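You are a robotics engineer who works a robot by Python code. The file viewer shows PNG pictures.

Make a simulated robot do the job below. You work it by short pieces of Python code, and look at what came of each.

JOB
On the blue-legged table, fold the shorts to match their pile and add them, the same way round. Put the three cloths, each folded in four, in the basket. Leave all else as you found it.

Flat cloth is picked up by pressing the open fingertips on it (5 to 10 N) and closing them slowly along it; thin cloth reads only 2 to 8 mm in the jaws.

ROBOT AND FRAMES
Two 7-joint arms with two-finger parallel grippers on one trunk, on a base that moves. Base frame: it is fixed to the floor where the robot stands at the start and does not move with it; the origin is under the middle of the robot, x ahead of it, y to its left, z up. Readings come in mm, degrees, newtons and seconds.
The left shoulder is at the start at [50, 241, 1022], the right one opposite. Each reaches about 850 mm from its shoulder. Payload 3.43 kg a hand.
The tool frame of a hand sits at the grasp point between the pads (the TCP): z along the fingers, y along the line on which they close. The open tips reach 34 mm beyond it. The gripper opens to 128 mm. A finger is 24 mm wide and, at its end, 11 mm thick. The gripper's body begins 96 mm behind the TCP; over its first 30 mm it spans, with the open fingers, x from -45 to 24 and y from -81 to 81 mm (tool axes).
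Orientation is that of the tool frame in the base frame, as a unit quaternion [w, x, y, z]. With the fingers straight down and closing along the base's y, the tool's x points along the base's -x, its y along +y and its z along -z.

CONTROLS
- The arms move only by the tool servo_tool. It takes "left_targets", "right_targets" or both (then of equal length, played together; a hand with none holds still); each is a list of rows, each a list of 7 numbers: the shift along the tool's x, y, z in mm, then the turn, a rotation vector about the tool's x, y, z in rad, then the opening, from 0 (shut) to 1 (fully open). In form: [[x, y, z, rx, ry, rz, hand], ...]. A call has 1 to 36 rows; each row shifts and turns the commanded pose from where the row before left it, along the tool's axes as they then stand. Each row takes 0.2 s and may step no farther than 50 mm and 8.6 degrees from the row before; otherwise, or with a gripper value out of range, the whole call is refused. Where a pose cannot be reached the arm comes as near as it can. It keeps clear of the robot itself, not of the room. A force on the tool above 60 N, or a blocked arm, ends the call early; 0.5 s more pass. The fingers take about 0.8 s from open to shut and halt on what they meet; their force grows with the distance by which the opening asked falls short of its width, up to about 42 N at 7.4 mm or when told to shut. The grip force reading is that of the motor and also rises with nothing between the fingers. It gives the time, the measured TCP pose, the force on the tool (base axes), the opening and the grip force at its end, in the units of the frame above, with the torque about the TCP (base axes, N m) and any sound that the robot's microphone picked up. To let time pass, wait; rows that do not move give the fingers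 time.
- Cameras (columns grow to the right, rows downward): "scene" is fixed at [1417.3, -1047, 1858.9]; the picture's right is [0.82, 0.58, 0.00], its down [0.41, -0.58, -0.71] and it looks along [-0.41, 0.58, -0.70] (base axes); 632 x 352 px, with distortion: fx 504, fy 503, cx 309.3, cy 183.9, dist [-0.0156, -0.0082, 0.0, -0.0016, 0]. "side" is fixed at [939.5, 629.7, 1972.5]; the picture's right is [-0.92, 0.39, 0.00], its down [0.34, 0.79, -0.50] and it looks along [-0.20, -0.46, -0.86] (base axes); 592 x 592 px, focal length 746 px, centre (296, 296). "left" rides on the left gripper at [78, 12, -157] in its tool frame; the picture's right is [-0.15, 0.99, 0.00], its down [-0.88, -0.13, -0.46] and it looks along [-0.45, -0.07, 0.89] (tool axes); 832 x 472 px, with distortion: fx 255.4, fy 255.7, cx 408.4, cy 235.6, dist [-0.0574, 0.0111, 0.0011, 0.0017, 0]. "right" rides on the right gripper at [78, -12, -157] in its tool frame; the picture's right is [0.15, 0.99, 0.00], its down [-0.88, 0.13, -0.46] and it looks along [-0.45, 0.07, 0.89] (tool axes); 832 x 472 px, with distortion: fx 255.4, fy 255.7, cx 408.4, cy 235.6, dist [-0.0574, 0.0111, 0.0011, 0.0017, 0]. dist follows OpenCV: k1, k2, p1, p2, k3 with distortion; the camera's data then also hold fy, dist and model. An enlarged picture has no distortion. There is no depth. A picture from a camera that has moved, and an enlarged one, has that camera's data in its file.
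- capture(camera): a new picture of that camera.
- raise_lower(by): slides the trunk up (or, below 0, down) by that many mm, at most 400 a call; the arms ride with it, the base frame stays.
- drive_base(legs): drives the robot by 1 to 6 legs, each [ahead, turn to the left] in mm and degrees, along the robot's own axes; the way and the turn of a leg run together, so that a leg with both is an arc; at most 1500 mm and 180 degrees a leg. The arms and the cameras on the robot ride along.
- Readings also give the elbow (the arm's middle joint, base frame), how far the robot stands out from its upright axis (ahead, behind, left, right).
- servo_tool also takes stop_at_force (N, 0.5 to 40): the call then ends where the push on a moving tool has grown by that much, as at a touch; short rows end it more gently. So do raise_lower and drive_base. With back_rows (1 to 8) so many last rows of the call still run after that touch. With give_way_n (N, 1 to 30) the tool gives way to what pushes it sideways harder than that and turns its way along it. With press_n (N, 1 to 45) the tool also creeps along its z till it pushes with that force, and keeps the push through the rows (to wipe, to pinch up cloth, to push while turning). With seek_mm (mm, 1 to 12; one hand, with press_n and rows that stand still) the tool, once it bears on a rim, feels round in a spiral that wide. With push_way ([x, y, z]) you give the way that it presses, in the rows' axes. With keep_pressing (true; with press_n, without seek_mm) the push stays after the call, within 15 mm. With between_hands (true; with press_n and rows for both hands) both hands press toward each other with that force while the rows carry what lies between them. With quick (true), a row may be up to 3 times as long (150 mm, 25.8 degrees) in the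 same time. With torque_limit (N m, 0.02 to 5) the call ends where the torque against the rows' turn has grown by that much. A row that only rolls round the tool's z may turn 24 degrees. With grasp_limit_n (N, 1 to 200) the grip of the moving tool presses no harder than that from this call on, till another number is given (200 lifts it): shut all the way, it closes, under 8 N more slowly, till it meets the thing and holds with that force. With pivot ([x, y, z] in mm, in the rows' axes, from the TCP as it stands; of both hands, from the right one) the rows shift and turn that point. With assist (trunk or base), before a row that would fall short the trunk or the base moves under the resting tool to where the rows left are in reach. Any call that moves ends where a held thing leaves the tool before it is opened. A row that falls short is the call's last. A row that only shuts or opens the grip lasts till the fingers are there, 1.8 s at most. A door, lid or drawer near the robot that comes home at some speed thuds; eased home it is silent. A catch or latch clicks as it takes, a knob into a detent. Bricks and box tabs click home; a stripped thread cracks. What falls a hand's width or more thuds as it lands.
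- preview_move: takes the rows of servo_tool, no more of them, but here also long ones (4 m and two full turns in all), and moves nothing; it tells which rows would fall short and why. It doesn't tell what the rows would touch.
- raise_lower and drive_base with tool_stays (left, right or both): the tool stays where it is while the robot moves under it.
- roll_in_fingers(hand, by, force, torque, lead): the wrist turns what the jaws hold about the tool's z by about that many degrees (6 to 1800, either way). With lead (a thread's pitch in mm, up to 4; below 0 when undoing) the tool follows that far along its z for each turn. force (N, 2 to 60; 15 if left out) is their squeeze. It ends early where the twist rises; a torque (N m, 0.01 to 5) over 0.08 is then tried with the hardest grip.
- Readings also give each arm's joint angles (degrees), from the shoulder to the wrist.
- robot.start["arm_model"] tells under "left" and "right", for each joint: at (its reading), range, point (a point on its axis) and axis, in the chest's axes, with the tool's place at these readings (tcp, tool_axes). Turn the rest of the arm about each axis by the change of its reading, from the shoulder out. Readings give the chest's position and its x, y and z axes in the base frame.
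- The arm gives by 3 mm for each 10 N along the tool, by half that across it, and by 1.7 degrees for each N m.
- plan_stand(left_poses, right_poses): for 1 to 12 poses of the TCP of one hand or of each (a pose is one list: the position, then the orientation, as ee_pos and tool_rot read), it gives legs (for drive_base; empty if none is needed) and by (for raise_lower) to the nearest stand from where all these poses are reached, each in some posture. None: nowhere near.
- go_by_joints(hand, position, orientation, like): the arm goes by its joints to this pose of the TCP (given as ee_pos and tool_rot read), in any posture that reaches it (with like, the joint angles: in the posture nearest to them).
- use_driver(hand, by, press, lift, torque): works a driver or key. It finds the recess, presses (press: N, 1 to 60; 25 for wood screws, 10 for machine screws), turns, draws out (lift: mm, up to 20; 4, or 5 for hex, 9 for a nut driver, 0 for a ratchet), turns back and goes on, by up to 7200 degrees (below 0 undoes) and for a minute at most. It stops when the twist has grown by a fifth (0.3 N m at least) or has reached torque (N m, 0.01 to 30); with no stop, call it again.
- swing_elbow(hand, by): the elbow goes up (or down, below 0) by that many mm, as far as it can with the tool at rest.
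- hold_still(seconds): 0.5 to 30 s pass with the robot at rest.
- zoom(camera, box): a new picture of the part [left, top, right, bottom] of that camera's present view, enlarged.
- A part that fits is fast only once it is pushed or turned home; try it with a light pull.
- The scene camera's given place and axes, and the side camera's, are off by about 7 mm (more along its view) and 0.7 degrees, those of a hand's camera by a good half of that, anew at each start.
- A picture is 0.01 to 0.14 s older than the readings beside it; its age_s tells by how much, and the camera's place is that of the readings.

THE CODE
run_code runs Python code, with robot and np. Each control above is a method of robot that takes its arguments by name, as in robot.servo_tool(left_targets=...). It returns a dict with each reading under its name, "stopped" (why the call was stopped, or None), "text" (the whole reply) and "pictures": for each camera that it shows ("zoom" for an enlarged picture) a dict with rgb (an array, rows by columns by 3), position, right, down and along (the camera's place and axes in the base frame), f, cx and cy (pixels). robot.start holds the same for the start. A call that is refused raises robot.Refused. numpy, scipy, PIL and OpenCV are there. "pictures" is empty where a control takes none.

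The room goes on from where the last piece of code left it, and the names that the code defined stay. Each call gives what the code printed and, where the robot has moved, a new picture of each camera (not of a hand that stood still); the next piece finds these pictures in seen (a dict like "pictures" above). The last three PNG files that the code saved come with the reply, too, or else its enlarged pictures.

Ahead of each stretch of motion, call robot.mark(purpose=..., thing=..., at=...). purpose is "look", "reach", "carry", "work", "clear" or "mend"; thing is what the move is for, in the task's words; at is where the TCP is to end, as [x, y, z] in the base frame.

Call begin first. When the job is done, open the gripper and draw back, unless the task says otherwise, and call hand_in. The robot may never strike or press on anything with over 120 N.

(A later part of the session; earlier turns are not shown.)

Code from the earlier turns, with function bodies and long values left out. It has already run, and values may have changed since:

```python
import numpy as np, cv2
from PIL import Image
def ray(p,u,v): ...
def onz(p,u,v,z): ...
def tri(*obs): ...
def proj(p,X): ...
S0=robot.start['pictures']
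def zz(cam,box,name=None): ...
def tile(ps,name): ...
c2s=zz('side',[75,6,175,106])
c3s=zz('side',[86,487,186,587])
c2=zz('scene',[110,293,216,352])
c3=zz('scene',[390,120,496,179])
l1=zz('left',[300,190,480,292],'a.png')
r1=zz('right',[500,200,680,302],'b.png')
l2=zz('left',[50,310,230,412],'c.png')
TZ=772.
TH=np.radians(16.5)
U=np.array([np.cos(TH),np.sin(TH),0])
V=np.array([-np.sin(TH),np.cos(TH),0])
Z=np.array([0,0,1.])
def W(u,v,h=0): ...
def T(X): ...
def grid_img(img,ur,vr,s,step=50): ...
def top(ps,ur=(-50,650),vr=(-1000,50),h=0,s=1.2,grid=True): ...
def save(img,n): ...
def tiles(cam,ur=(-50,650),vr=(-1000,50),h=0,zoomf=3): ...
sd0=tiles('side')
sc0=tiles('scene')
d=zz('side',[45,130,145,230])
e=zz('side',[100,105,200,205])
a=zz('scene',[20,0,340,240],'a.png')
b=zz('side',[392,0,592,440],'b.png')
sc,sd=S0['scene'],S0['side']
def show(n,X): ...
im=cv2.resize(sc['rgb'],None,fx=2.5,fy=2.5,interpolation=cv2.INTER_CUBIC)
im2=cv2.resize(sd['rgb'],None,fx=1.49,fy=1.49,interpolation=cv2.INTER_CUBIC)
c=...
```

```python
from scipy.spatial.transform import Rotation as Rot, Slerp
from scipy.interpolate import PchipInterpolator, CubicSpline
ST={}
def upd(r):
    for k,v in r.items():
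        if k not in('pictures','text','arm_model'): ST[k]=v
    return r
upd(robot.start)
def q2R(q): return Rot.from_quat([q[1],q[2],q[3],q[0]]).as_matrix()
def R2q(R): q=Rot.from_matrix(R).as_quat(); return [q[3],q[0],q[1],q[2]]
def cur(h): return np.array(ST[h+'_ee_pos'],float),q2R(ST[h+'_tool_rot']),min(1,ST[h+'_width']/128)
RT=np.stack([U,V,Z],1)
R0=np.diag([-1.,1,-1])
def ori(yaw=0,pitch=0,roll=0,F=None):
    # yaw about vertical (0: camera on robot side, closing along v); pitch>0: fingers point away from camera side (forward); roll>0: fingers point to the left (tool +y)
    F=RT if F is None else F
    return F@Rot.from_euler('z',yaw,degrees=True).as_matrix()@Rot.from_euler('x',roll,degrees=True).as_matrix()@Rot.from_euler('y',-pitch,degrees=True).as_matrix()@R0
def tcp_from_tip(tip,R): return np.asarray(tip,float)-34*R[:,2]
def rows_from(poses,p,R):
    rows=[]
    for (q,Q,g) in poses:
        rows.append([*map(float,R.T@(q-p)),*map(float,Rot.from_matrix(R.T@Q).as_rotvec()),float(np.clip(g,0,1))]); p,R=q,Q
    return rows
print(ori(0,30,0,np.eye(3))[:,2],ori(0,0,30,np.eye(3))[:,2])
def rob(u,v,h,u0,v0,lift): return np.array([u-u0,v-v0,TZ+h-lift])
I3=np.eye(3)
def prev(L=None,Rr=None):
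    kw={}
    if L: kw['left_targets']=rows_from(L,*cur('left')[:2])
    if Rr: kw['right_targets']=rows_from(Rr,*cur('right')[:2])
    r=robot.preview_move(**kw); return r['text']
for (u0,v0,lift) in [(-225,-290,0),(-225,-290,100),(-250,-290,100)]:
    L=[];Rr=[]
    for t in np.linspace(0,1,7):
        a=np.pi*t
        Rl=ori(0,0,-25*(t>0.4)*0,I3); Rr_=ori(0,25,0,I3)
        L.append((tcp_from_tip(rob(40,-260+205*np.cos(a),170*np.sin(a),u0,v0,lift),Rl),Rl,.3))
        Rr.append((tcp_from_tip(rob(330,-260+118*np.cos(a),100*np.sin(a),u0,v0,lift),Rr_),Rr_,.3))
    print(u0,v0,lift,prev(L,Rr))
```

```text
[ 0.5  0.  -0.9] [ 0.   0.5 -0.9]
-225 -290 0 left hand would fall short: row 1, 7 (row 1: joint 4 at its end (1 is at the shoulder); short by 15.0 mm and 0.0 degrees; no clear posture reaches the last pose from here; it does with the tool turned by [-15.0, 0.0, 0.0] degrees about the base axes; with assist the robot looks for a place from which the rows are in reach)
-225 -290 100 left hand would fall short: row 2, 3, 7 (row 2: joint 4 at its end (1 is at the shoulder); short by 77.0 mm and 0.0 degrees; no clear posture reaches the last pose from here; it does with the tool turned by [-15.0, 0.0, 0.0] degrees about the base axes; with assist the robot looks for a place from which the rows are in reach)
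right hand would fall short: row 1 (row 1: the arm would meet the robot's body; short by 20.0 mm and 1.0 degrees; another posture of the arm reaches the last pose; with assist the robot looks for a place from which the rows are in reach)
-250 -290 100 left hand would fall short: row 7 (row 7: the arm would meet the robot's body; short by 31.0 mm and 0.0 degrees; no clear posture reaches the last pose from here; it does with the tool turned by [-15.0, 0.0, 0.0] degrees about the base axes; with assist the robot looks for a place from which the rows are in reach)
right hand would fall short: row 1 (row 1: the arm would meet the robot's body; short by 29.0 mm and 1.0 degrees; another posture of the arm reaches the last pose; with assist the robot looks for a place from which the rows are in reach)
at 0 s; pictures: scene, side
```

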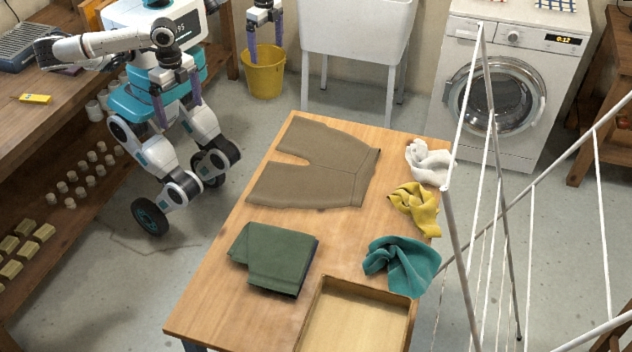

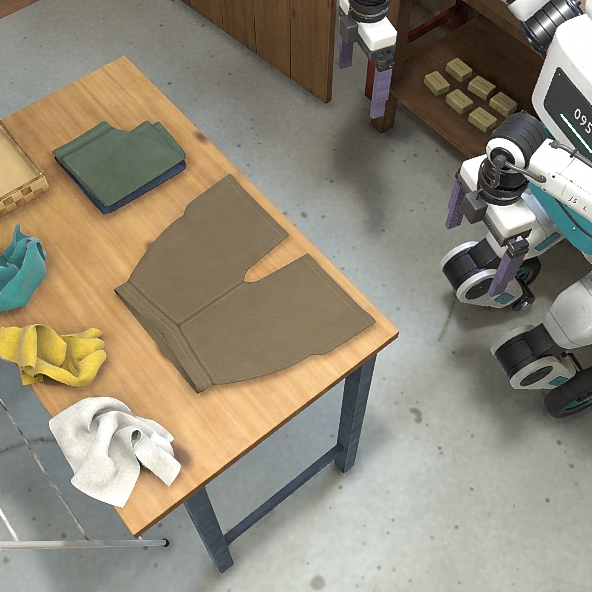

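```python
import re
def short(t):
    return re.sub(r'; with assist the robot looks for a place from which the rows are in reach','',t).replace('(1 is at the shoulder)','')
for (u0,v0,lift,pn,pf,rl) in [(-250,-290,0,-15,30,0),(-280,-290,0,-10,35,0),(-280,-290,0,-10,35,15),(-300,-290,0,0,40,0),(-300,-290,0,-10,40,20),(-280,-290,80,-10,35,15),(-280,-260,0,-10,35,15),(-280,-290,-60,-10,35,15)]:
    L=[];Rr=[]
    for t in np.linspace(0,1,13):
        a=np.pi*t
        Rl=ori(0,pn,rl*t,I3); Rr_=ori(0,pf,rl*t,I3)
        L.append((tcp_from_tip(rob(40,-260+205*np.cos(a),170*np.sin(a),u0,v0,lift),Rl),Rl,.3))
        Rr.append((tcp_from_tip(rob(330,-260+118*np.cos(a),100*np.sin(a),u0,v0,lift),Rr_),Rr_,.3))
    print((u0,v0,lift,pn,pf,rl),short(prev(L,Rr)),'\n')
```

```text
(-250, -290, 0, -15, 30, 0) left hand would fall short: row 10, 11, 12, 13 (row 10: the arm would meet the other arm; short by 16.0 mm and 0.0 degrees; no clear posture reaches the last pose from here; it does with the tool turned by [-14.0, 0.0, 4.0] degrees about the base axes) 

(-280, -290, 0, -10, 35, 0) left hand would fall short: row 11 (row 11: the arm would meet the other arm; short by 38.0 mm and 0.0 degrees; no clear posture reaches the last pose from here; it does with the tool turned by [-15.0, 0.0, 3.0] degrees about the base axes)
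right hand would fall short: row 12, 13 (row 12: the arm would meet the other arm; short by 16.0 mm and 0.0 degrees; another posture of the arm reaches the last pose) 

(-280, -290, 0, -10, 35, 15) left hand would fall short: row 10, 11, 12, 13 (row 10: the arm would meet the robot's body; short by 21.0 mm and 1.0 degrees; no clear posture reaches the last pose from here; it does with the tool turned by [-30.0, -1.0, 5.0] degrees about the base axes) 

(-300, -290, 0, 0, 40, 0) left hand would fall short: row 13 (row 13: the arm would meet the robot's body; short by 19.0 mm and 0.0 degrees; no clear posture reaches the last pose from here; it does with the tool turned by [-15.0, 0.0, 0.0] degrees about the base axes)
right hand would fall short: row 1 (row 1: the arm would meet the robot's body; short by 20.0 mm and 2.0 degrees; another posture of the arm reaches the last pose) 

(-300, -290, 0, -10, 40, 20) left hand would fall short: row 8, 9, 10, 11, 12, 13 (row 8: the arm would meet the other arm; short by 18.0 mm and 1.0 degrees; no clear posture reaches the last pose from here; it does with the tool turned by [-30.0, -2.0, 5.0] degrees about the base axes)
right hand would fall short: row 1 (row 1: the arm would meet the robot's body; short by 20.0 mm and 2.0 degrees; another posture of the arm reaches the last pose) 

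(-280, -290, 80, -10, 35, 15) left hand would fall short: row 11, 12, 13 (row 11: the arm would meet the robot's body; short by 49.0 mm and 1.0 degrees; no clear posture reaches the last pose from here; it does with the tool turned by [-30.0, -1.0, 5.0] degrees about the base axes)
right hand would fall short: row 1 (row 1: the arm would meet the robot's body; short by 24.0 mm and 2.0 degrees; another posture of the arm reaches the last pose) 

(-280, -260, 0, -10, 35, 15) left hand would fall short: row 10, 11, 12, 13 (row 10: the arm would meet the robot's body; short by 42.0 mm and 1.0 degrees; no clear posture reaches the last pose from here; it does with the tool turned by [-30.0, -1.0, 5.0] degrees about the base axes) 

(-280, -290, -60, -10, 35, 15) left hand would fall short: row 9, 10, 11, 12, 13 (row 9: the arm would meet the other arm; short by 42.0 mm and 1.0 degrees; no clear posture reaches the last pose from here; it does with the tool turned by [-30.0, -1.0, 5.0] degrees about the base axes)
at 0 s; pictures: scene, side
```

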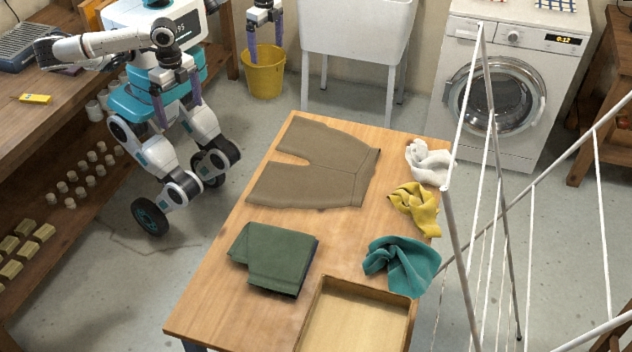

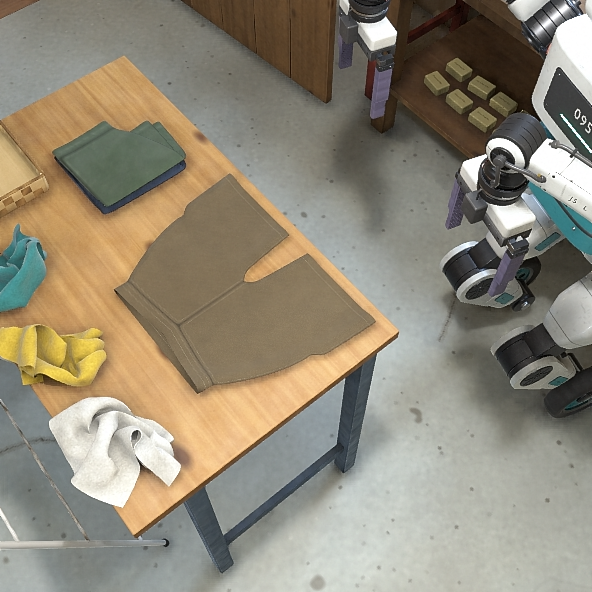

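```python
import time,itertools
def frame(u0,v0,hd):
    Rh=Rot.from_euler('z',-hd,degrees=True).as_matrix()
    return (lambda u,v,h,lift=0: Rh@np.array([u-u0,v-v0,0])+[0,0,TZ+h-lift]),Rh
res=[]
t0=time.time()
for (u0,v0,hd,pn,pf,rl) in itertools.product([-250,-280],[-290,-320],[0,10],[-10],[30],[-15,-25]):
    f,F=frame(u0,v0,hd);L=[];Rr=[]
    for t in np.linspace(0,1,11):
        a=np.pi*t
        Rl=ori(0,pn,rl*t,F); Rr_=ori(0,pf,0,F)
        L.append((tcp_from_tip(f(40,-260+205*np.cos(a),150*np.sin(a)),Rl),Rl,.3))
        Rr.append((tcp_from_tip(f(330,-260+118*np.cos(a),90*np.sin(a)),Rr_),Rr_,.3))
    print((u0,v0,hd,pn,pf,rl),short(prev(L,Rr))[:330])
print(time.time()-t0)
print('left far')
for (u0,v0,hd,pf) in [(-300,20,-35,35),(-290,-30,-30,35),(-280,-80,-20,35),(-290,-100,-15,35),(-290,-130,0,35)]:
    f,F=frame(u0,v0,hd);L=[];Rr=[]
    for t in np.linspace(0,1,11):
        a=np.pi*t
        Rn=ori(0,0,0,F); Rf=ori(0,pf,-15*t,F)
        Rr.append((tcp_from_tip(f(40,-260+205*np.cos(a),150*np.sin(a)),Rn),Rn,.3))
        L.append((tcp_from_tip(f(330,-260+118*np.cos(a),90*np.sin(a)),Rf),Rf,.3))
    print((u0,v0,hd,pf),short(prev(L,Rr))[:400])
```

```text
(-250, -290, 0, -10, 30, -15) every row is in reach
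(-250, -290, 0, -10, 30, -25) every row is in reach
(-250, -290, 10, -10, 30, -15) every row is in reach
(-250, -290, 10, -10, 30, -25) every row is in reach
(-250, -320, 0, -10, 30, -15) right hand would fall short: row 1, 2, 3 (row 1: the arm would meet the robot's body; short by 35.0 mm and 2.0 degrees; another posture of the arm reaches the last pose)
(-250, -320, 0, -10, 30, -25) right hand would fall short: row 1, 2, 3 (row 1: the arm would meet the robot's body; short by 35.0 mm and 2.0 degrees; another posture of the arm reaches the last pose)
(-250, -320, 10, -10, 30, -15) every row is in reach
(-250, -320, 10, -10, 30, -25) every row is in reach
(-280, -290, 0, -10, 30, -15) right hand would fall short: row 1, 2 (row 1: the arm would meet the robot's body; short by 13.0 mm and 1.0 degrees; another posture of the arm reaches the last pose)
(-280, -290, 0, -10, 30, -25) right hand would fall short: row 1, 2 (row 1: the arm would meet the robot's body; short by 13.0 mm and 1.0 degrees; another posture of the arm reaches the last pose)
(-280, -290, 10, -10, 30, -15) every row is in reach
(-280, -290, 10, -10, 30, -25) every row is in reach
(-280, -320, 0, -10, 30, -15) right hand would fall short: row 1, 2, 3, 4 (row 1: the arm would meet the robot's body; short by 48.0 mm and 3.0 degrees; another posture of the arm reaches the last pose)
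(-280, -320, 0, -10, 30, -25) right hand would fall short: row 1, 2, 3, 4 (row 1: the arm would meet the robot's body; short by 48.0 mm and 3.0 degrees; another posture of the arm reaches the last pose)
(-280, -320, 10, -10, 30, -15) every row is in reach
(-280, -320, 10, -10, 30, -25) every row is in reach
2.746918201446533
left far
(-300, 20, -35, 35) every row is in reach
(-290, -30, -30, 35) every row is in reach
(-280, -80, -20, 35) every row is in reach
(-290, -100, -15, 35) every row is in reach
(-290, -130, 0, 35) left hand would fall short: row 8, 9, 10, 11 (row 8: the arm would meet the robot's body; short by 33.0 mm and 2.0 degrees; no clear posture reaches the last pose from here; it does with the tool turned by [-12.0, -2.0, -8.0] degrees about the base axes)
at 0 s; pictures: scene, side
```

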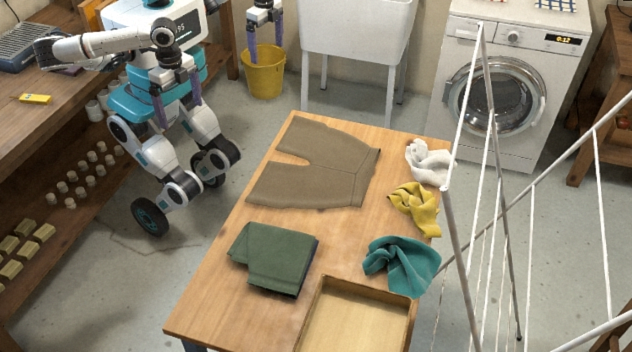

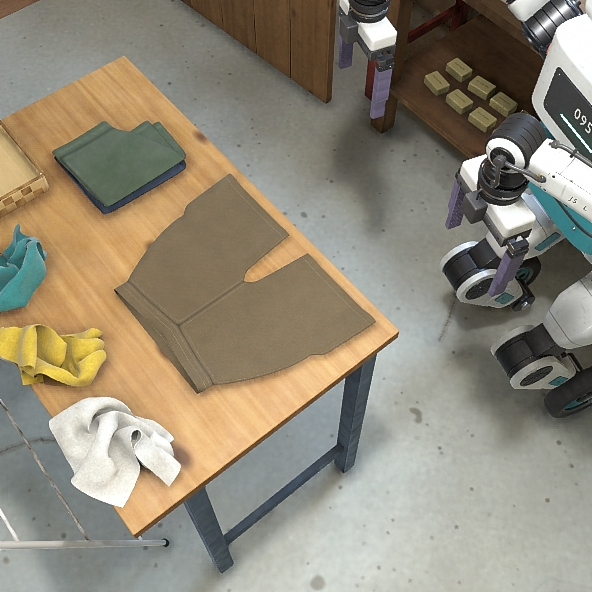

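```python
from scipy.optimize import least_squares
def base_T():
    x,y,h=ST['robot x, y, heading']; t=T([x,y,0]); return np.array([t[0],t[1],h-np.degrees(TH)])
def sim_legs(s,legs,n=20):
    out=[s.copy()];s=s.copy()
    for d,a in legs:
        for i in range(n):
            h=np.radians(s[2]+a/n/2); s=s+[d/n*np.cos(h),d/n*np.sin(h),a/n]; out.append(s.copy())
    return np.array(out)
goal=np.array([-250,-305,6.])
s0=base_T();print(s0)
for s1,s3 in [(120,220),(150,260),(180,300)]:
    f=lambda x:sim_legs(s0,[(s1,x[0]),(x[1],0),(s3,goal[2]-s0[2]-x[0])])[-1,:2]-goal[:2]
    x=least_squares(f,[-45,100]).x; legs=[(s1,x[0]),(x[1],0),(s3,goal[2]-s0[2]-x[0])]
    P=sim_legs(s0,legs); h=np.radians(P[:,2])
    def ext(pts):
        us=np.array([P[:,0]+a*np.cos(h)-b*np.sin(h) for a,b in pts]); return us.min().round(),us.max().round()
    print(np.array(legs).ravel(),'front',ext([(125,200),(125,-200),(90,270),(90,-270)]),'rear',ext([(-280,150),(-280,-150),(-120,270),(-120,-270)]),'knee',ext([(200,200),(200,-200)]))
```

```text
[-534.2   26.4  -16.7]
[120.  -58.  139.9   0.  220.   80.7] front (np.float64(-691.0), np.float64(-105.0)) rear (np.float64(-845.0), np.float64(-188.0)) knee (np.float64(-594.0), np.float64(-30.0))
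[150.  -66.4  77.3   0.  260.   89.1] front (np.float64(-700.0), np.float64(-105.0)) rear (np.float64(-845.0), np.float64(-180.0)) knee (np.float64(-617.0), np.float64(-30.0))
[180.  -77.1  11.7   0.  300.   99.8] front (np.float64(-715.0), np.float64(-105.0)) rear (np.float64(-845.0), np.float64(-162.0)) knee (np.float64(-653.0), np.float64(-30.0))
at 0 s; pictures: none, as the robot has not moved
```

```python
def rep(r,keys=None):
    upd(r)
    s=f"t={r.get('time_s')} stopped={r['stopped']}"
    for h in('left','right'):
        if h+'_ee_pos' in r:
            p,R,g=cur(h); s+=f"\n {h}: tipT={T(p+34*R[:,2])} w={ST[h+'_width']} gf={ST[h+'_gripper_force']} F={ST[h+'_contact_force']} q={ST[h+'_joint angles']} el={T(ST[h+'_elbow'])}"
    print(s); 
    for k in r:
        if 'sound' in k: print(k,r[k])
    return r
robot.mark(purpose='reach',thing='shorts',at=list(map(float,W(40,-55,34))))
r=rep(robot.drive_base(legs=[[120,-58],[140,0],[220,80.7]])); print(r['text']); print(base_T())
```

```text
t=7.4 stopped=None
 left: tipT=[ 157.1 -140.7  195. ] w=128.1 gf=0.1 F=[-0.7, 1.0, 0.0] q=[128.8, 31.8, -101.4, 95.2, 123.3, -96.9, 62.1] el=[-18.7  98.9 418. ]
 right: tipT=[ 198.4 -553.2  187.7] w=128.1 gf=0.1 F=[0.2, 0.6, -0.5] q=[140.7, 49.8, -119.5, 98.1, -58.1, 97.5, -137.9] el=[ -15.  -758.5  408. ]
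time_s: 7.4
left_ee_pos: [708.6, 34.2, 1001.0]
left_tool_rot: [0.0, -0.186, 0.982, 0.0]
left_contact_force: [-0.7, 1.0, 0.0]
left_torque: [-0.29, -0.16, -0.02]
left_width: 128.1
left_gripper_force: 0.1
left_joint angles: [128.8, 31.8, -101.4, 95.2, 123.3, -96.9, 62.1]
left_elbow: [472.0, 214.0, 1190.0]
right_ee_pos: [865.4, -349.6, 993.7]
right_tool_rot: [-0.001, -0.187, 0.982, 0.0]
right_contact_force: [0.2, 0.6, -0.5]
right_torque: [-0.09, 0.05, 0.08]
right_width: 128.1
right_gripper_force: 0.1
right_joint angles: [140.7, 49.8, -119.5, 98.1, -58.1, 97.5, -137.9]
right_elbow: [719.0, -607.0, 1180.0]
trunk travel left (down, up): [-193.0, 208.0]
robot x, y, heading: [370.7, -243.1, 21.7]
stands out: [470.0, 280.0, 450.0, 540.0]
chest position: [367.9, -244.3, 1021.7]
chest axes: [[0.9298, 0.3681, 0.0001], [-0.3681, 0.9298, 0.0002], [0.0, -0.0002, 1.0]]
[-245.6 -310.6    5.2]
at 7 s; pictures: scene, right, left, side
```

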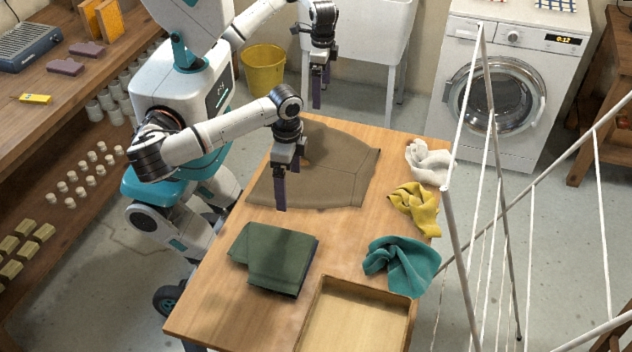

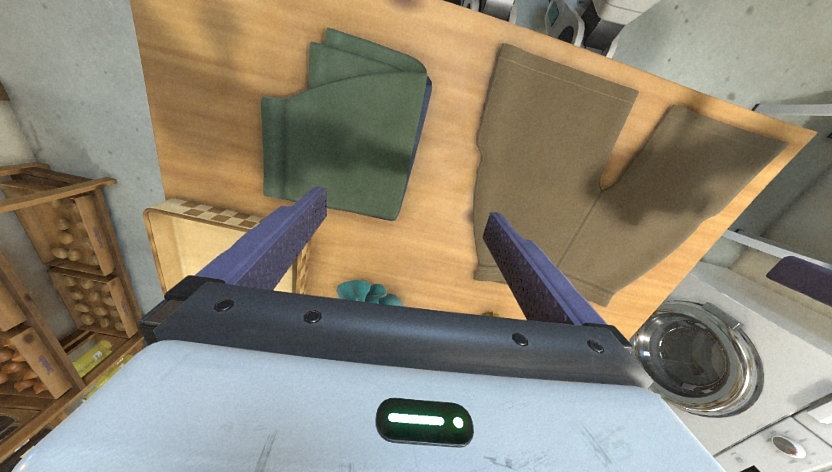

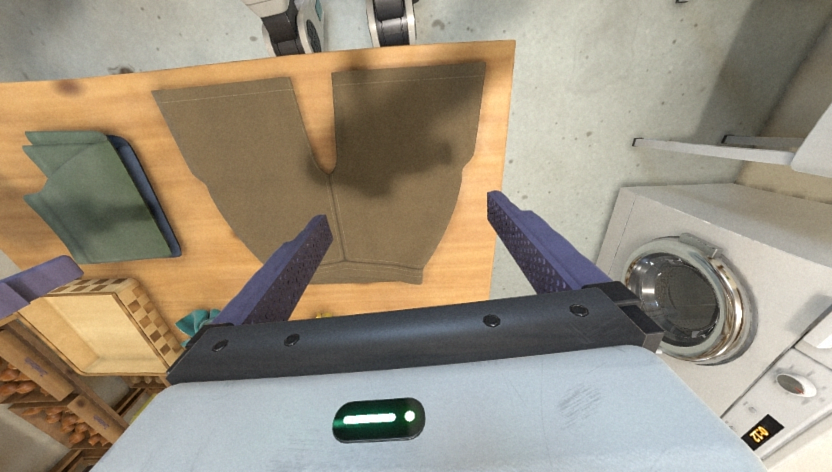

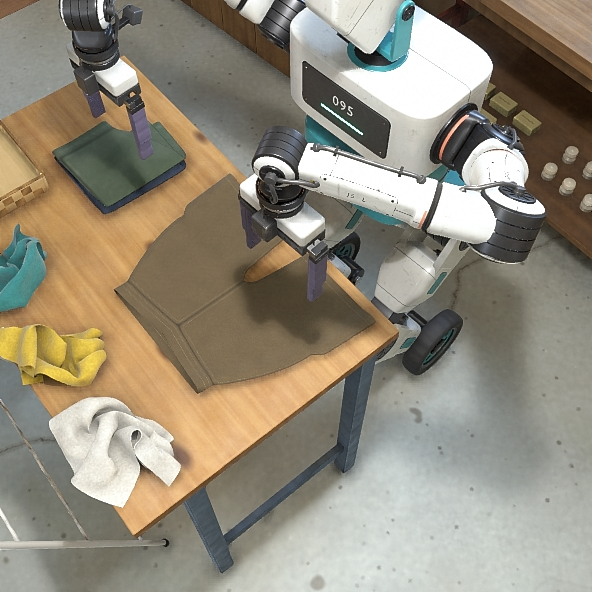

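```python
S1=dict(seen)
lt=tiles('left',ur=(0,400),vr=(-920,0)); rt=tiles('right',ur=(0,400),vr=(-920,0))
save(top(lt,h=0,ur=(-50,600)),'a.png'); save(top(rt,h=0,ur=(-50,600)),'b.png')
```

```text
at 7 s; pictures: a.png, b.png
```

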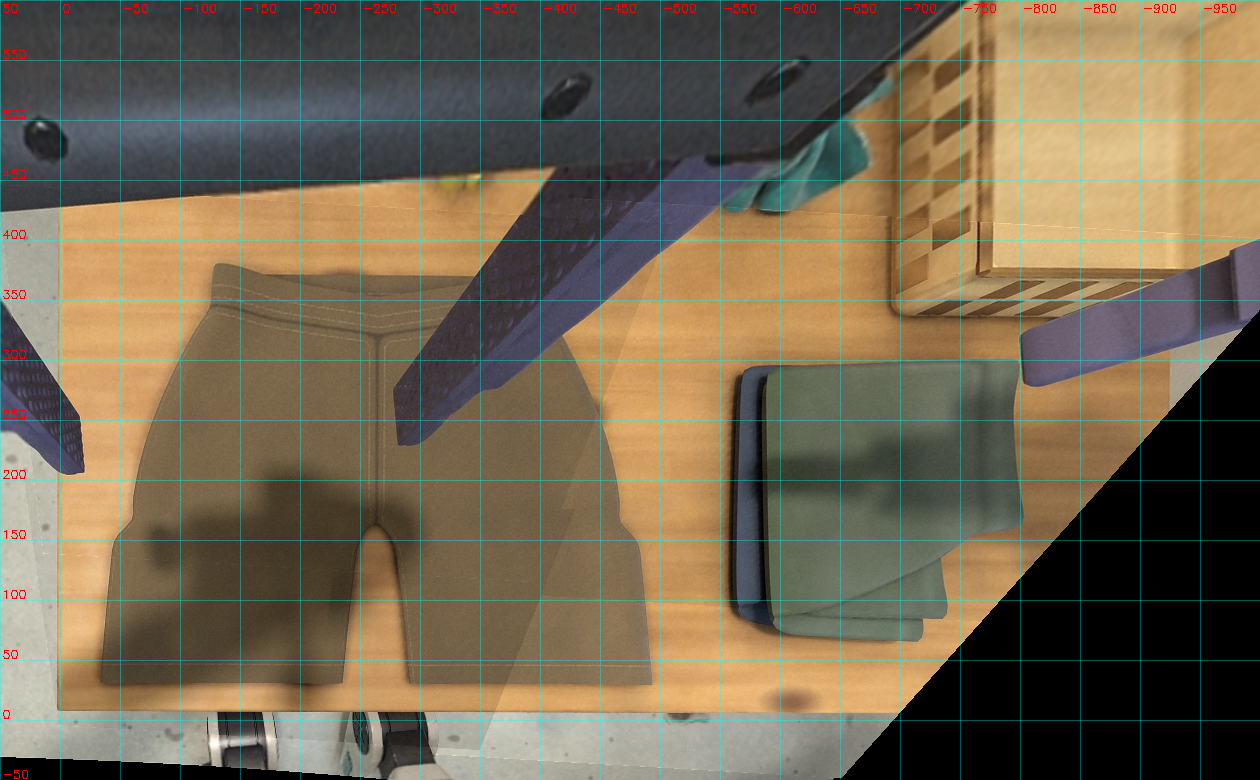

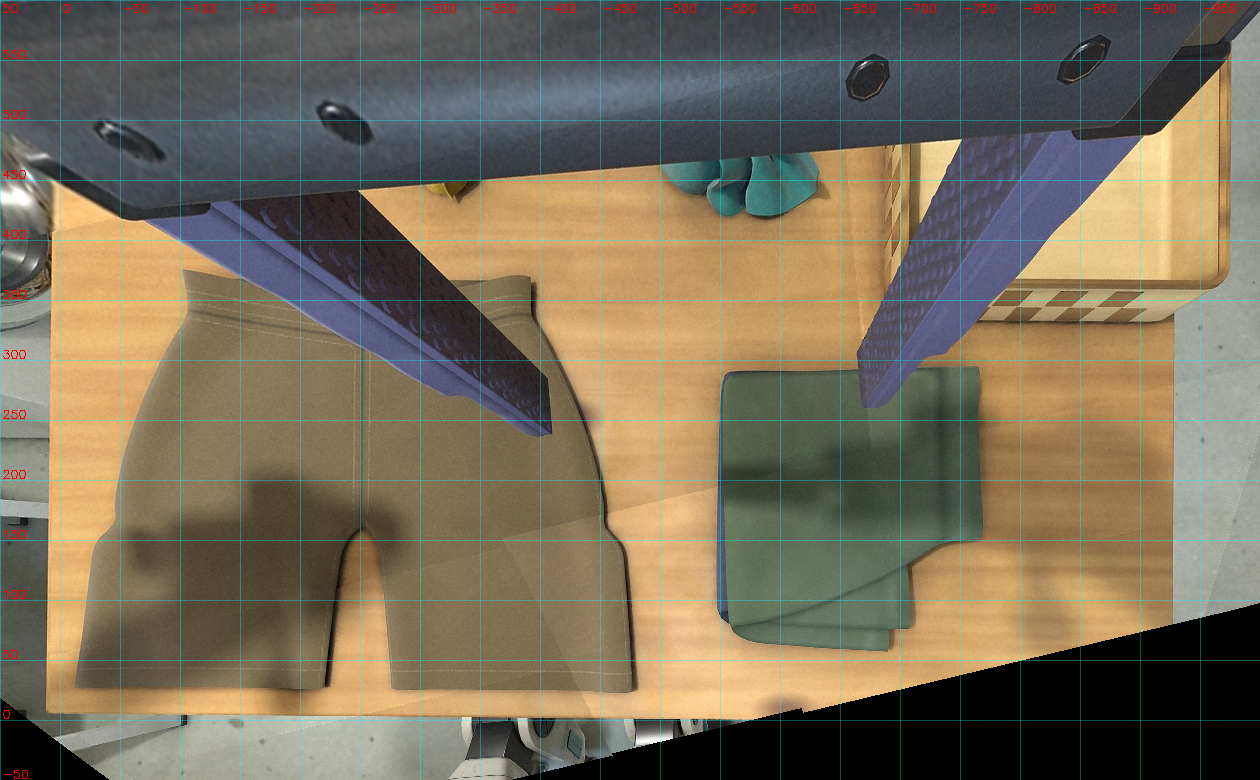

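```python
views={'side':sd0,'scene':sc0,'left':lt,'right':rt}
pts={'NL':(3,0,0),'crotch':(156,-258,5),'hemLL':(25,-35,6),'hemLR':(25,-231,6),'hemRL':(25,-283,6),'hemRR':(23,-482,6),
     'waistL':(356,-125,10),'waistR':(356,-398,10),'knot':(10,-606,0),'g1':(150,-750,26),'g2':(66,-682,20),'g3':(272,-555,26)}
def patches(names,views,pts,name,half=30,s=4):
    rows=[]
    for n in names:
        u,v,h=pts[n]; row=[]
        for vn,ps in views.items():
            im=top(ps,ur=(u-half,u+half),vr=(v-half,v+half),h=h,s=s,grid=False)
            ov=im.copy()
            for k in range(0,2*half*s,10*s):
                cv2.line(ov,(k,0),(k,999),(0,255,255),1);cv2.line(ov,(0,k),(999,k),(0,255,255),1)
            im=cv2.addWeighted(ov,.18,im,.82,0)
            cv2.putText(im,n+' '+vn,(2,12),0,.45,(255,0,0),1); row.append(im)
        rows.append(np.hstack(row))
    save(np.vstack(rows),name)
N=list(pts)
patches(N[:4],views,pts,'a.png');patches(N[4:8],views,pts,'b.png');patches(N[8:],views,pts,'c.png')
```

```text
at 7 s; pictures: a.png, b.png, c.png
```

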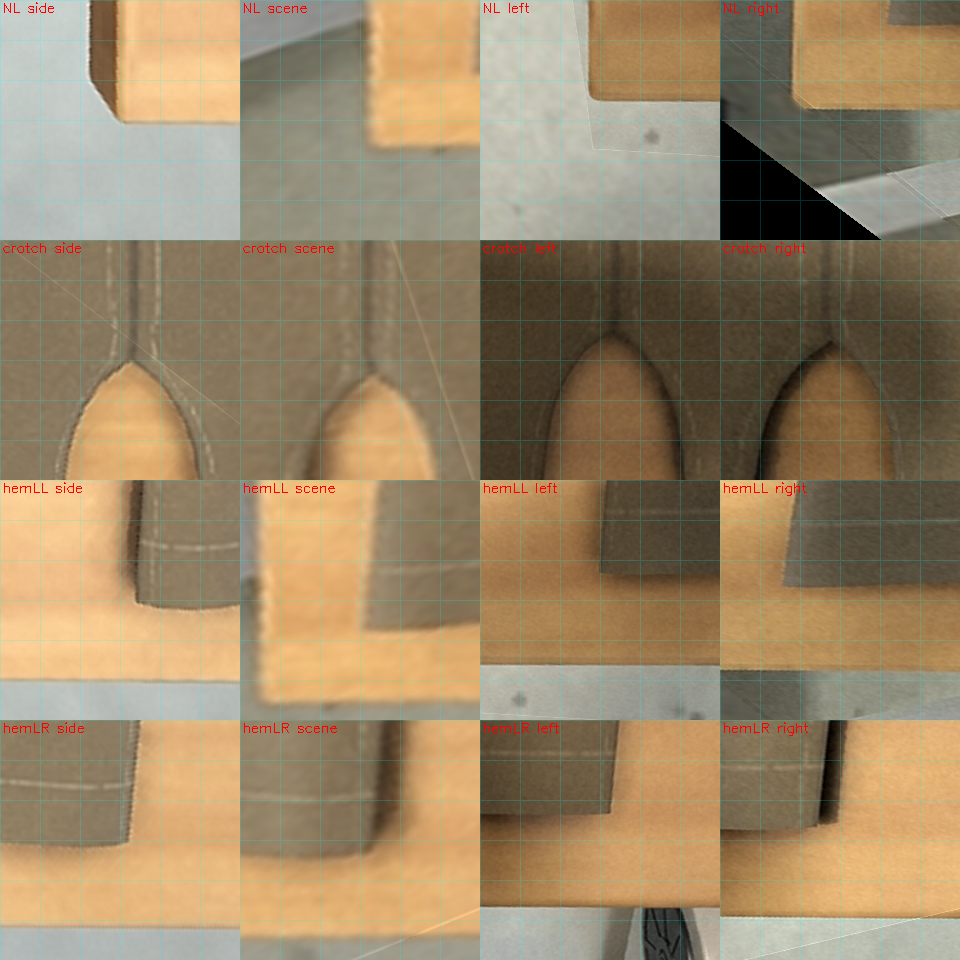

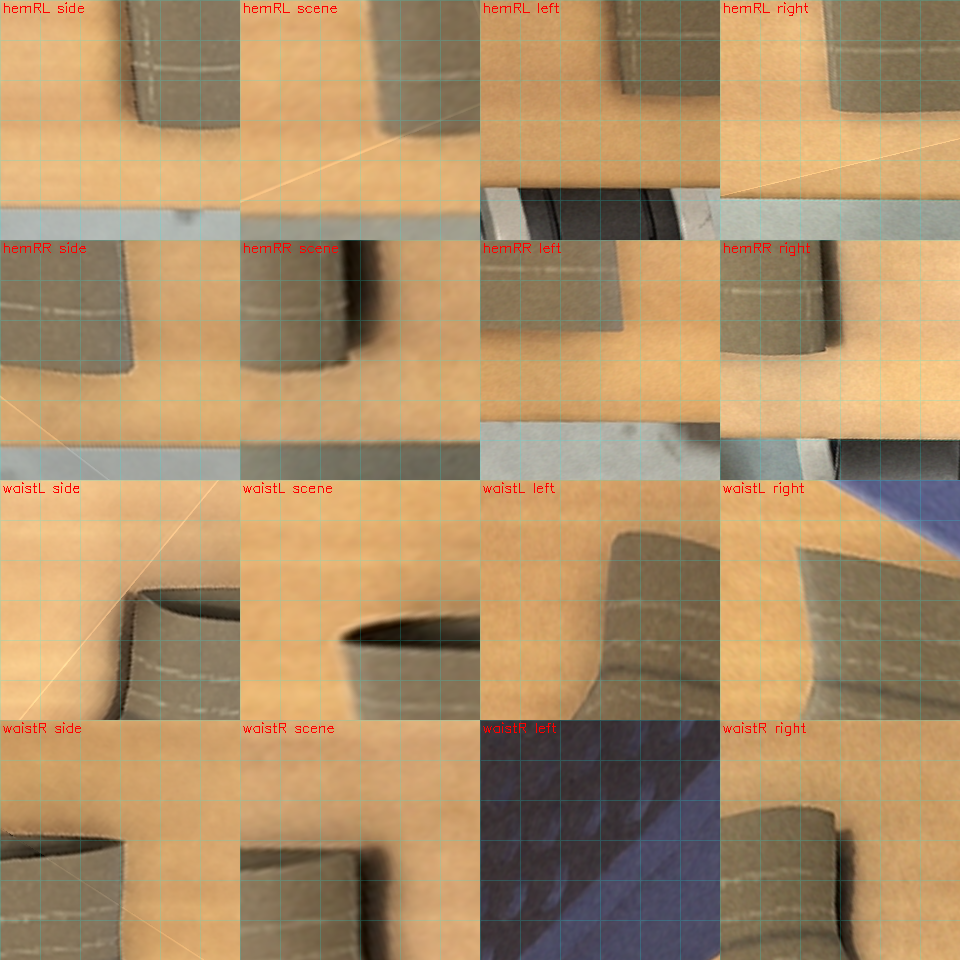

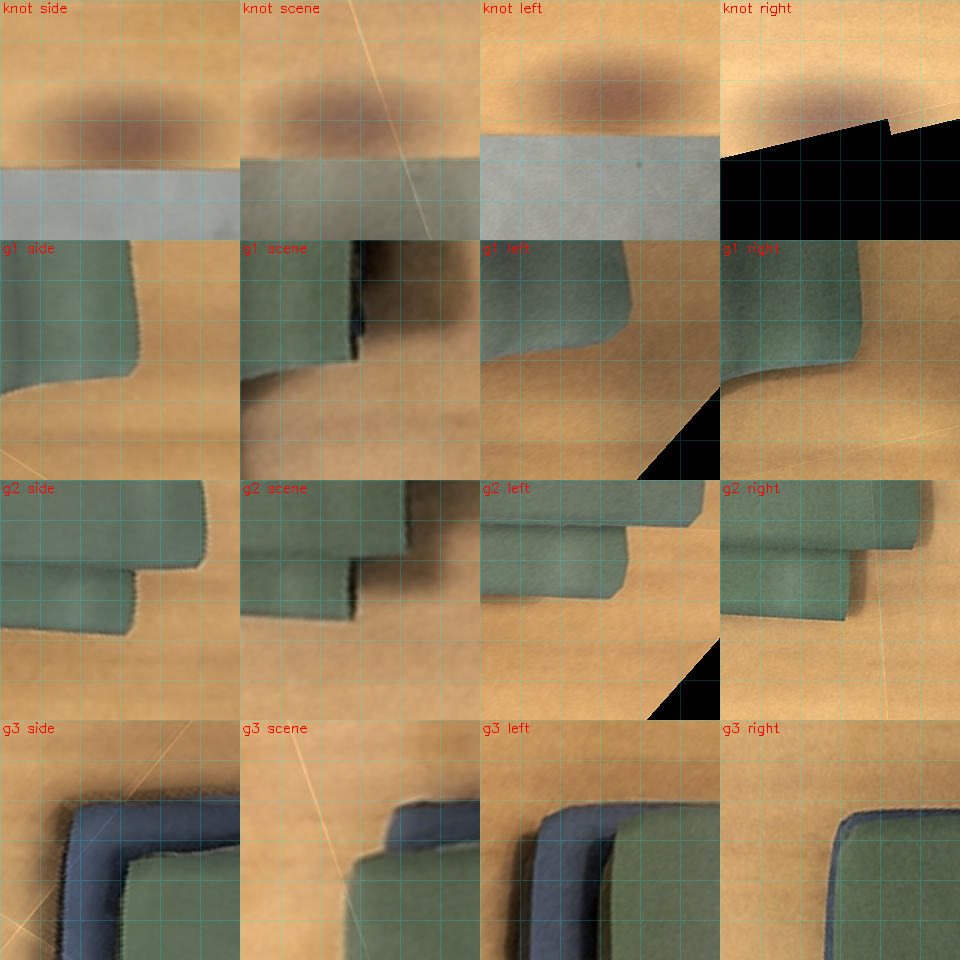

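```python
picks={'NL':[(120,123),(370,147),(589,100),(793,108)],'crotch':[(131,360),(372,373),(613,333),(829,340)],
'hemLL':[(137,601),(365,629),(600,573),(784,585)],'hemLR':[(128,842),(373,850),(610,813),(818,825)],
'hemRL':[(140,123),(380,132),(623,93),(832,109)],'hemRR':[(133,370),(349,361),(623,331),(826,351)],
'waistL':[(137,593),(341,638),(613,538),(796,548)],'waistR':[(124,842),(357,851),None,(834,813)],
'knot':[(124,135),(351,122),(617,96),None],'g1':[(134,375),(357,360),(615,340),(856,360)],'g2':[(129,634),(354,620),(613,598),(845,621)]}
OBS=[] # (point, camname, origin, dir, mountframe)
def camframe(p,hand=None,st=None):
    return np.stack([p['right'],p['down'],p['along']],1)
for n,pk in picks.items():
    u,v,h=pts[n]
    for j,(vn,ps) in enumerate(views.items()):
        if pk[j] is None: continue
        x=pk[j][0]-240*j; y=pk[j][1]%240
        X=W(u+30-y/4,v+30-x/4,h); p=ps[0]
        OBS.append((n,vn,np.array(p['position'],float),camframe(p),X))
def addobs(n,vn,base,p,x,y):
    o,d=ray(p,x,y); OBS.append((n,vn,o,camframe(base),o+d*500))
addobs('NR','side',S0['side'],c2s,884-592,293);addobs('NR','scene',S0['scene'],c2,941-632,210);addobs('NR','left',S0['left'],l2,160,270)
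addobs('FL','side',S0['side'],c3s,1468-1184,289);addobs('FL','scene',S0['scene'],c3,1628-1264,130)
addobs('NL','left',S0['left'],l1,530,189);addobs('NL','right',S0['right'],r1,569,277)
addobs('hemLL','left',S0['left'],l1,459,294);addobs('hemLL','right',S0['right'],r1,475,349)
def fpts(h):
    p,R,g=cur(h); w=ST[h+'_width']/2
    return {(sx,sy):p+R@np.array([12*sx,w*sy,34]) for sx in(1,-1) for sy in (1,-1)}
FZ={}; rows=[]
for cam,hs in (('left',['left']),('right',['right']),('side',['left','right']),('scene',['left','right'])):
    for h in hs:
        fp=fpts(h)
        for sy in(1,-1):
            c=proj(seen[cam],(fp[1,sy]+fp[-1,sy])/2); H,Wd=seen[cam]['rgb'].shape[:2]; bw,bh=Wd//6,H//6
            x=int(np.clip(c[0]-bw/2,0,Wd-bw));y=int(np.clip(c[1]-bh/2,0,H-bh))
            z=zz(cam,[x,y,x+bw,y+bh]); im=z['rgb'].copy()
            for sx in(1,-1):
                q=proj(z,fp[sx,sy]); cv2.circle(im,tuple(np.round(q).astype(int)),2,(255,0,0) if sx>0 else (0,255,0),-1)
            c=proj(z,(fp[1,sy]+fp[-1,sy])/2).astype(int); im=np.pad(im,((150,150),(150,150),(0,0)))[c[1]:c[1]+300,c[0]:c[0]+300].copy()
            cv2.putText(im,f'{cam} {h} {sy}',(2,12),0,.45,(255,0,0),1)
            FZ[len(rows)]=(cam,h,sy,z,c-150,fp); rows.append(im)
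save(np.vstack([np.hstack(rows[i:i+4]) for i in(0,4,8)]),'a.png')
```

```text
at 7 s; pictures: a.png
```

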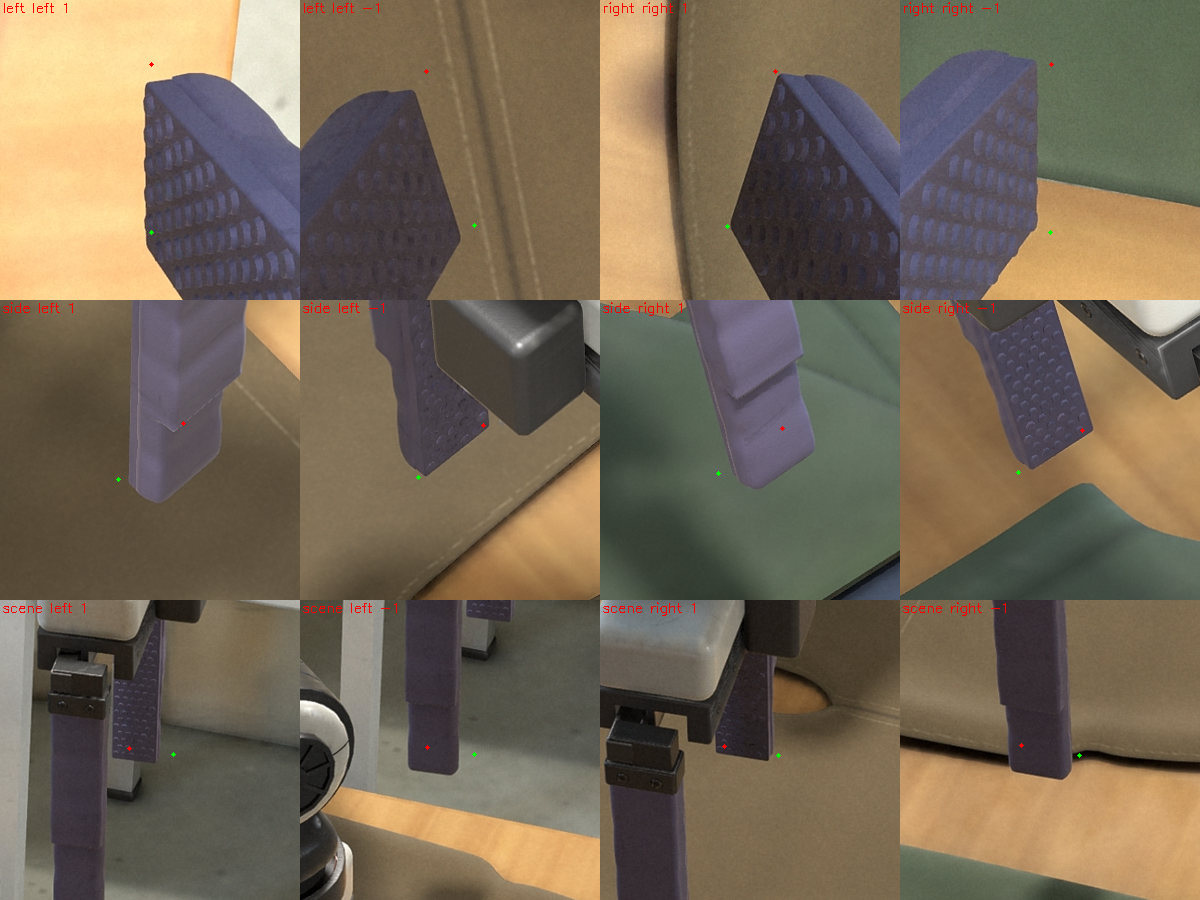

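```python
fk={0:{1:(146,83),-1:(147,243)},1:{1:(413,90),-1:(461,238)},2:{1:(779,74),-1:(729,228)},3:{1:(1036,60),-1:(1036,227)},
4:{-1:(129,482)},5:{1:(490,422),-1:(426,476)},7:{1:(1093,430),-1:(1031,470)},8:{1:(113,757),-1:(158,763)},10:{1:(717,754),-1:(769,761)},9:{-1:(460,766)},11:{-1:(1073,767)}}
KN=[]
for i,d in fk.items():
    cam,h,sy,z,off,fp=FZ[i]
    for sx,(x,y) in d.items():
        o,dd=ray(z,x%300+off[0],y%300+off[1]); KN.append((fp[sx,sy],cam,o,camframe(seen[cam]),o+500*dd))
cams=['side','scene','left','right']; names=sorted({o[0] for o in OBS})
init={n:(W(*pts[n]) if n in pts else (W(0,-917) if n=='NR' else W(571,0))) for n in names}
def resid(x,detail=False):
    C={c:x[6*i:6*i+6] for i,c in enumerate(cams)}; P={n:x[25+3*i:28+3*i] for i,n in enumerate(names)}; tz=x[24]
    r=[];lab=[]
    def one(X,c,o,F,Xo,sig):
        t,w=C[c][:3],C[c][3:]
        d=F.T@(Xo-o); d=Rot.from_rotvec(w/1000).apply(d); d/=np.linalg.norm(d)
        e=F.T@(X-o)-t; e=e-d*(e@d); return e/sig
    for n,c,o,F,Xo in OBS:
        sig={'side':1,'scene':1.2,'left':.8,'right':.8}[c]*(2 if n in('knot','g1','waistL') else 1)
        r+=list(one(P[n],c,o,F,Xo,sig)); lab.append((n,c))
    for X,c,o,F,Xo in KN:
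        r+=list(one(X,c,o,F,Xo,.4 if c in('left','right') else 1.2)); lab.append(('finger',c))
    if detail: return [(l,round(float(np.linalg.norm(r[3*i:3*i+3])),1)) for i,l in enumerate(lab)]
    for c in cams:
        k=1 if c in('side','scene') else .55
        r+=list(C[c][:3]/(np.array([5,5,8])*k))+list(C[c][3:]/(9*k))
    for n in('NL','NR','FL','knot'): r.append((P[n][2]-tz)/.7)
    return np.array(r)
x0=np.concatenate([np.zeros(24),[772.]]+[init[n] for n in names])
sol=least_squares(resid,x0,loss='soft_l1'); x=sol.x
CAL={c:x[6*i:6*i+6] for i,c in enumerate(cams)}; print(CAL,x[24])
for i,n in enumerate(names): print(n,T(x[25+3*i:28+3*i]))
print([d for d in resid(x,True) if d[1]>1.2])
```

```text
{'side': array([ 2.1, -1.5,  0.7, -1.3, -3.5, -2. ]), 'scene': array([-10.6,  -3.5,  -7.8,  -0.4,  10.9,   4.9]), 'left': array([ 2.5, -1.5,  1. ,  3.5, -6.5, -2. ]), 'right': array([-0. , -0.2,  3.4, -0.1,  4.1, -3.8])} 777.6256721810058
FL [575.1  -0.8   5.7]
NL [6.9 0.3 5.5]
NR [   3.2 -916.3    5.5]
crotch [ 159.7 -259.6    9.2]
g1 [ 151.7 -749.    30.9]
g2 [  64.  -679.9   25.7]
hemLL [ 30.5 -37.9  15.2]
hemLR [  30.  -231.9   11.2]
hemRL [  29.6 -286.5   11.4]
hemRR [  28.7 -480.6   14.5]
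knot [  13.6 -603.9    5.8]
waistL [ 359.2 -127.8   20.5]
waistR [ 358.9 -397.3   13.9]
[(('waistL', 'side'), 1.4), (('waistL', 'scene'), 1.3), (('NL', 'left'), 2.1), (('finger', 'left'), 1.8), (('finger', 'left'), 1.8), (('finger', 'left'), 1.5), (('finger', 'scene'), 1.6), (('finger', 'scene'), 1.4)]
at 7 s; pictures: none, as the robot has not moved
```

```python
TZ=777.5
def fix(p,cam):
    if p.get('fixed'): return p
    F=camframe(p); c=CAL[cam]; G=F@Rot.from_rotvec(c[3:]/1000).as_matrix()
    q=dict(p); q.update(position=np.array(p['position'])+F@c[:3],right=G[:,0],down=G[:,1],along=G[:,2],fixed=True); return q
def zz(cam,box,name=None):
    p=fix(robot.zoom(camera=cam,box=[int(b) for b in box])['pictures']['zoom'],cam)
    if name: Image.fromarray(p['rgb']).save(name)
    return p
def cap(cam): return fix(robot.capture(camera=cam)['pictures'][cam],cam)
_t=tiles
def tiles(cam,**k):
    o=_t(cam,**k); o[0]=fix(o[0],cam); return o
def look(cam,X,size=150,p=None):
    # zoom round a 3D point, 'size' mm half height
    p=p or cap(cam); H,Wd=p['rgb'].shape[:2]; c=proj(p,X); d=(np.asarray(X)-p['position'])@p['along']
    bh=int(np.clip(2*size*p['f']/d,H/6,H)); bw=int(bh*Wd/H)
    x=int(np.clip(c[0]-bw/2,0,Wd-bw));y=int(np.clip(c[1]-bh/2,0,H-bh))
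    return zz(cam,[x,y,x+bw,y+bh])
def tipnow(h): p,R,g=cur(h); return p+34*R[:,2]
GR={'left':1.,'right':1.}
def plan(keys,speed=35,n=None,start=None,ease=True,rs=7.0):
    # keys: {hand:[(tip,R,g),...]} ; returns {hand:[(tcp,R,g)...]}
    K={}
    for h,ks in keys.items():
        st=start[h] if start else (tipnow(h),cur(h)[1],GR[h])
        K[h]=[st]
        for k in ks: K[h].append((np.asarray(k[0],float) if k[0] is not None else K[h][-1][0],k[1] if k[1] is not None else K[h][-1][1],k[2] if k[2] is not None else K[h][-1][2]))
    m=len(next(iter(K.values())))
    ds=[max(max(np.linalg.norm(K[h][i+1][0]-K[h][i][0])/speed,np.degrees(Rot.from_matrix(K[h][i][1].T@K[h][i+1][1]).magnitude())/rs,.3) for h in K) for i in range(m-1)]
    s=np.concatenate([[0],np.cumsum(ds)])
    nn=n or int(np.ceil(s[-1]+(2 if ease else 0)))
    while True:
        w=np.ones(nn)
        if ease and nn>=4: w[0]=w[-1]=.35; w[1]=w[-2]=.75
        ss=np.cumsum(w)/w.sum()*s[-1]; ss[-1]=s[-1]
        out={};ok=True
        for h in K:
            Pt=PchipInterpolator(s,np.array([T(k[0]) for k in K[h]]))(ss); P=np.array([W(*p) for p in Pt])
            Rs=Slerp(s,Rot.from_matrix(np.array([k[1] for k in K[h]])))(np.clip(ss,0,s[-1])).as_matrix()
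            G=np.interp(ss,s,[k[2] for k in K[h]])
            out[h]=[(tcp_from_tip(p,R),R,g) for p,R,g in zip(P,Rs,G)]
            rw=np.array(rows_from(out[h],tcp_from_tip(*K[h][0][:2]),K[h][0][1]))
            if np.linalg.norm(rw[:,:3],axis=1).max()>49 or np.degrees(np.linalg.norm(rw[:,3:6],axis=1).max())>8.5: ok=False
        if ok: return out
        nn+=1
def endof(pl): return {h:(v[-1][0]+34*v[-1][1][:,2],v[-1][1],v[-1][2]) for h,v in pl.items()}
def kwof(pl): return {h+'_targets':rows_from(v,*cur(h)[:2]) for h,v in pl.items()}
def pv(*pls,step=None):
    hs=[h for h in('left','right') if any(h in p for p in pls)]; J={h:[] for h in hs}
    for p in pls:
        n=len(next(iter(p.values())))
        for h in hs: J[h]+=p[h] if h in p else [J[h][-1] if J[h] else (*cur(h)[:2],GR[h])]*n
    n=len(J[hs[0]]); idx=np.unique(np.round(np.linspace(0,n-1,min(n,36))).astype(int))
    t=short(robot.preview_move(**kwof({h:[J[h][i] for i in idx] for h in hs}))['text'])
    return f"[{[len(next(iter(p.values()))) for p in pls]} rows->{len(idx)}] "+t
def go(pl,quiet=False,**kw):
    n=len(next(iter(pl.values()))); chunks=int(np.ceil(n/36)); b=np.linspace(0,n,chunks+1).astype(int)
    for i in range(chunks):
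        r=robot.servo_tool(**kwof({h:v[b[i]:b[i+1]] for h,v in pl.items()}),**kw); upd(r)
        for h,v in pl.items(): GR[h]=v[b[i+1]-1][2]
        if r['stopped']: break
    if not quiet: rep(r)
    extra=[l for l in r['text'].split('\n') if not re.match(r'(time_s|left_|right_|trunk|robot x|stands|chest)',l)]
    if extra: print(' ',extra)
    return r
def mark(p,t,X): robot.mark(purpose=p,thing=t,at=[round(float(a),1) for a in X])
RL=ori(0,-10); RR=ori(0,30)
gL=46/128
pA=plan({'left':[(W(75,-70,100),RL,.5),(W(47,-56,25),RL,gL)],'right':[(W(330,-200,110),RR,.5),(W(350,-146,35),RR,gL)]})
def foldkeys(c,vs,ve,us,ue,Rs,Re,hs,he,hk=.8,n=6,g=0):
    ks=[];sl=Slerp([0,1],Rot.from_matrix([Rs,Re]))
    for t in np.linspace(0,1,n+1)[1:]:
        a=np.pi*t; r=(vs-ve)/2; m=(vs+ve)/2
        ks.append((W(us+(ue-us)*t,m+r*np.cos(a),hs+(he-hs)*t+abs(r)*hk*np.sin(a)),sl(t).as_matrix(),g))
    return ks
pB=plan({'left':foldkeys(0,-56,-465,47,46,RL,ori(0,-10,-12),2,12),'right':foldkeys(0,-146,-380,350,350,RR,RR,8,18)},start=endof(pA))
print(pv(pA,pB))
```

```text
[[16, 18] rows->34] every row is in reach
at 7 s; pictures: scene, side
```

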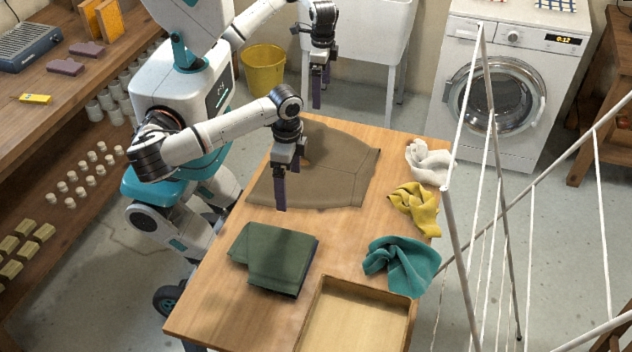

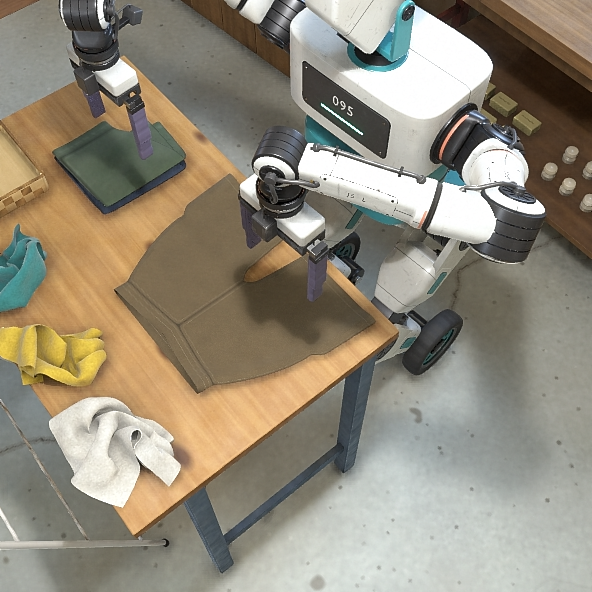

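```python
pA=plan({'left':[(W(75,-68,100),RL,.5),(W(47,-54,22),RL,gL)],'right':[(W(330,-200,110),RR,.5),(W(350,-143,32),RR,gL)]})
mark('reach','shorts',pA['left'][-1][0]); r=go(pA)
def handviews(name='a.png',hs=('left','right'),size=70):
    ims=[look(h,tipnow(h),size)['rgb'] for h in hs]; tile(ims,name)
handviews()
tile([look('side',tipnow(h),80)['rgb'] for h in('left','right')],'b.png')
```

```text
t=11.8 stopped=None
 left: tipT=[ 46.6 -54.5  21.6] w=45.1 gf=0.0 F=[-1.4, -0.7, -0.1] q=[116.9, 56.1, -111.9, 125.3, 111.1, -87.3, 59.7] el=[-71.6 194.9 323.5]
 right: tipT=[ 350.5 -142.8   31.2] w=45.1 gf=0.1 F=[0.0, 1.7, -0.6] q=[98.3, -15.4, -99.6, 52.2, -105.3, 77.4, -103.8] el=[ 103.2 -419.1  283.5]
  ["left joints allow a turn about the tool's z of: [230.0, -120.0]", "right joints allow a turn about the tool's z of: [280.0, -70.0]"]
at 12 s; pictures: scene, right, left, side, a.png, b.png
```

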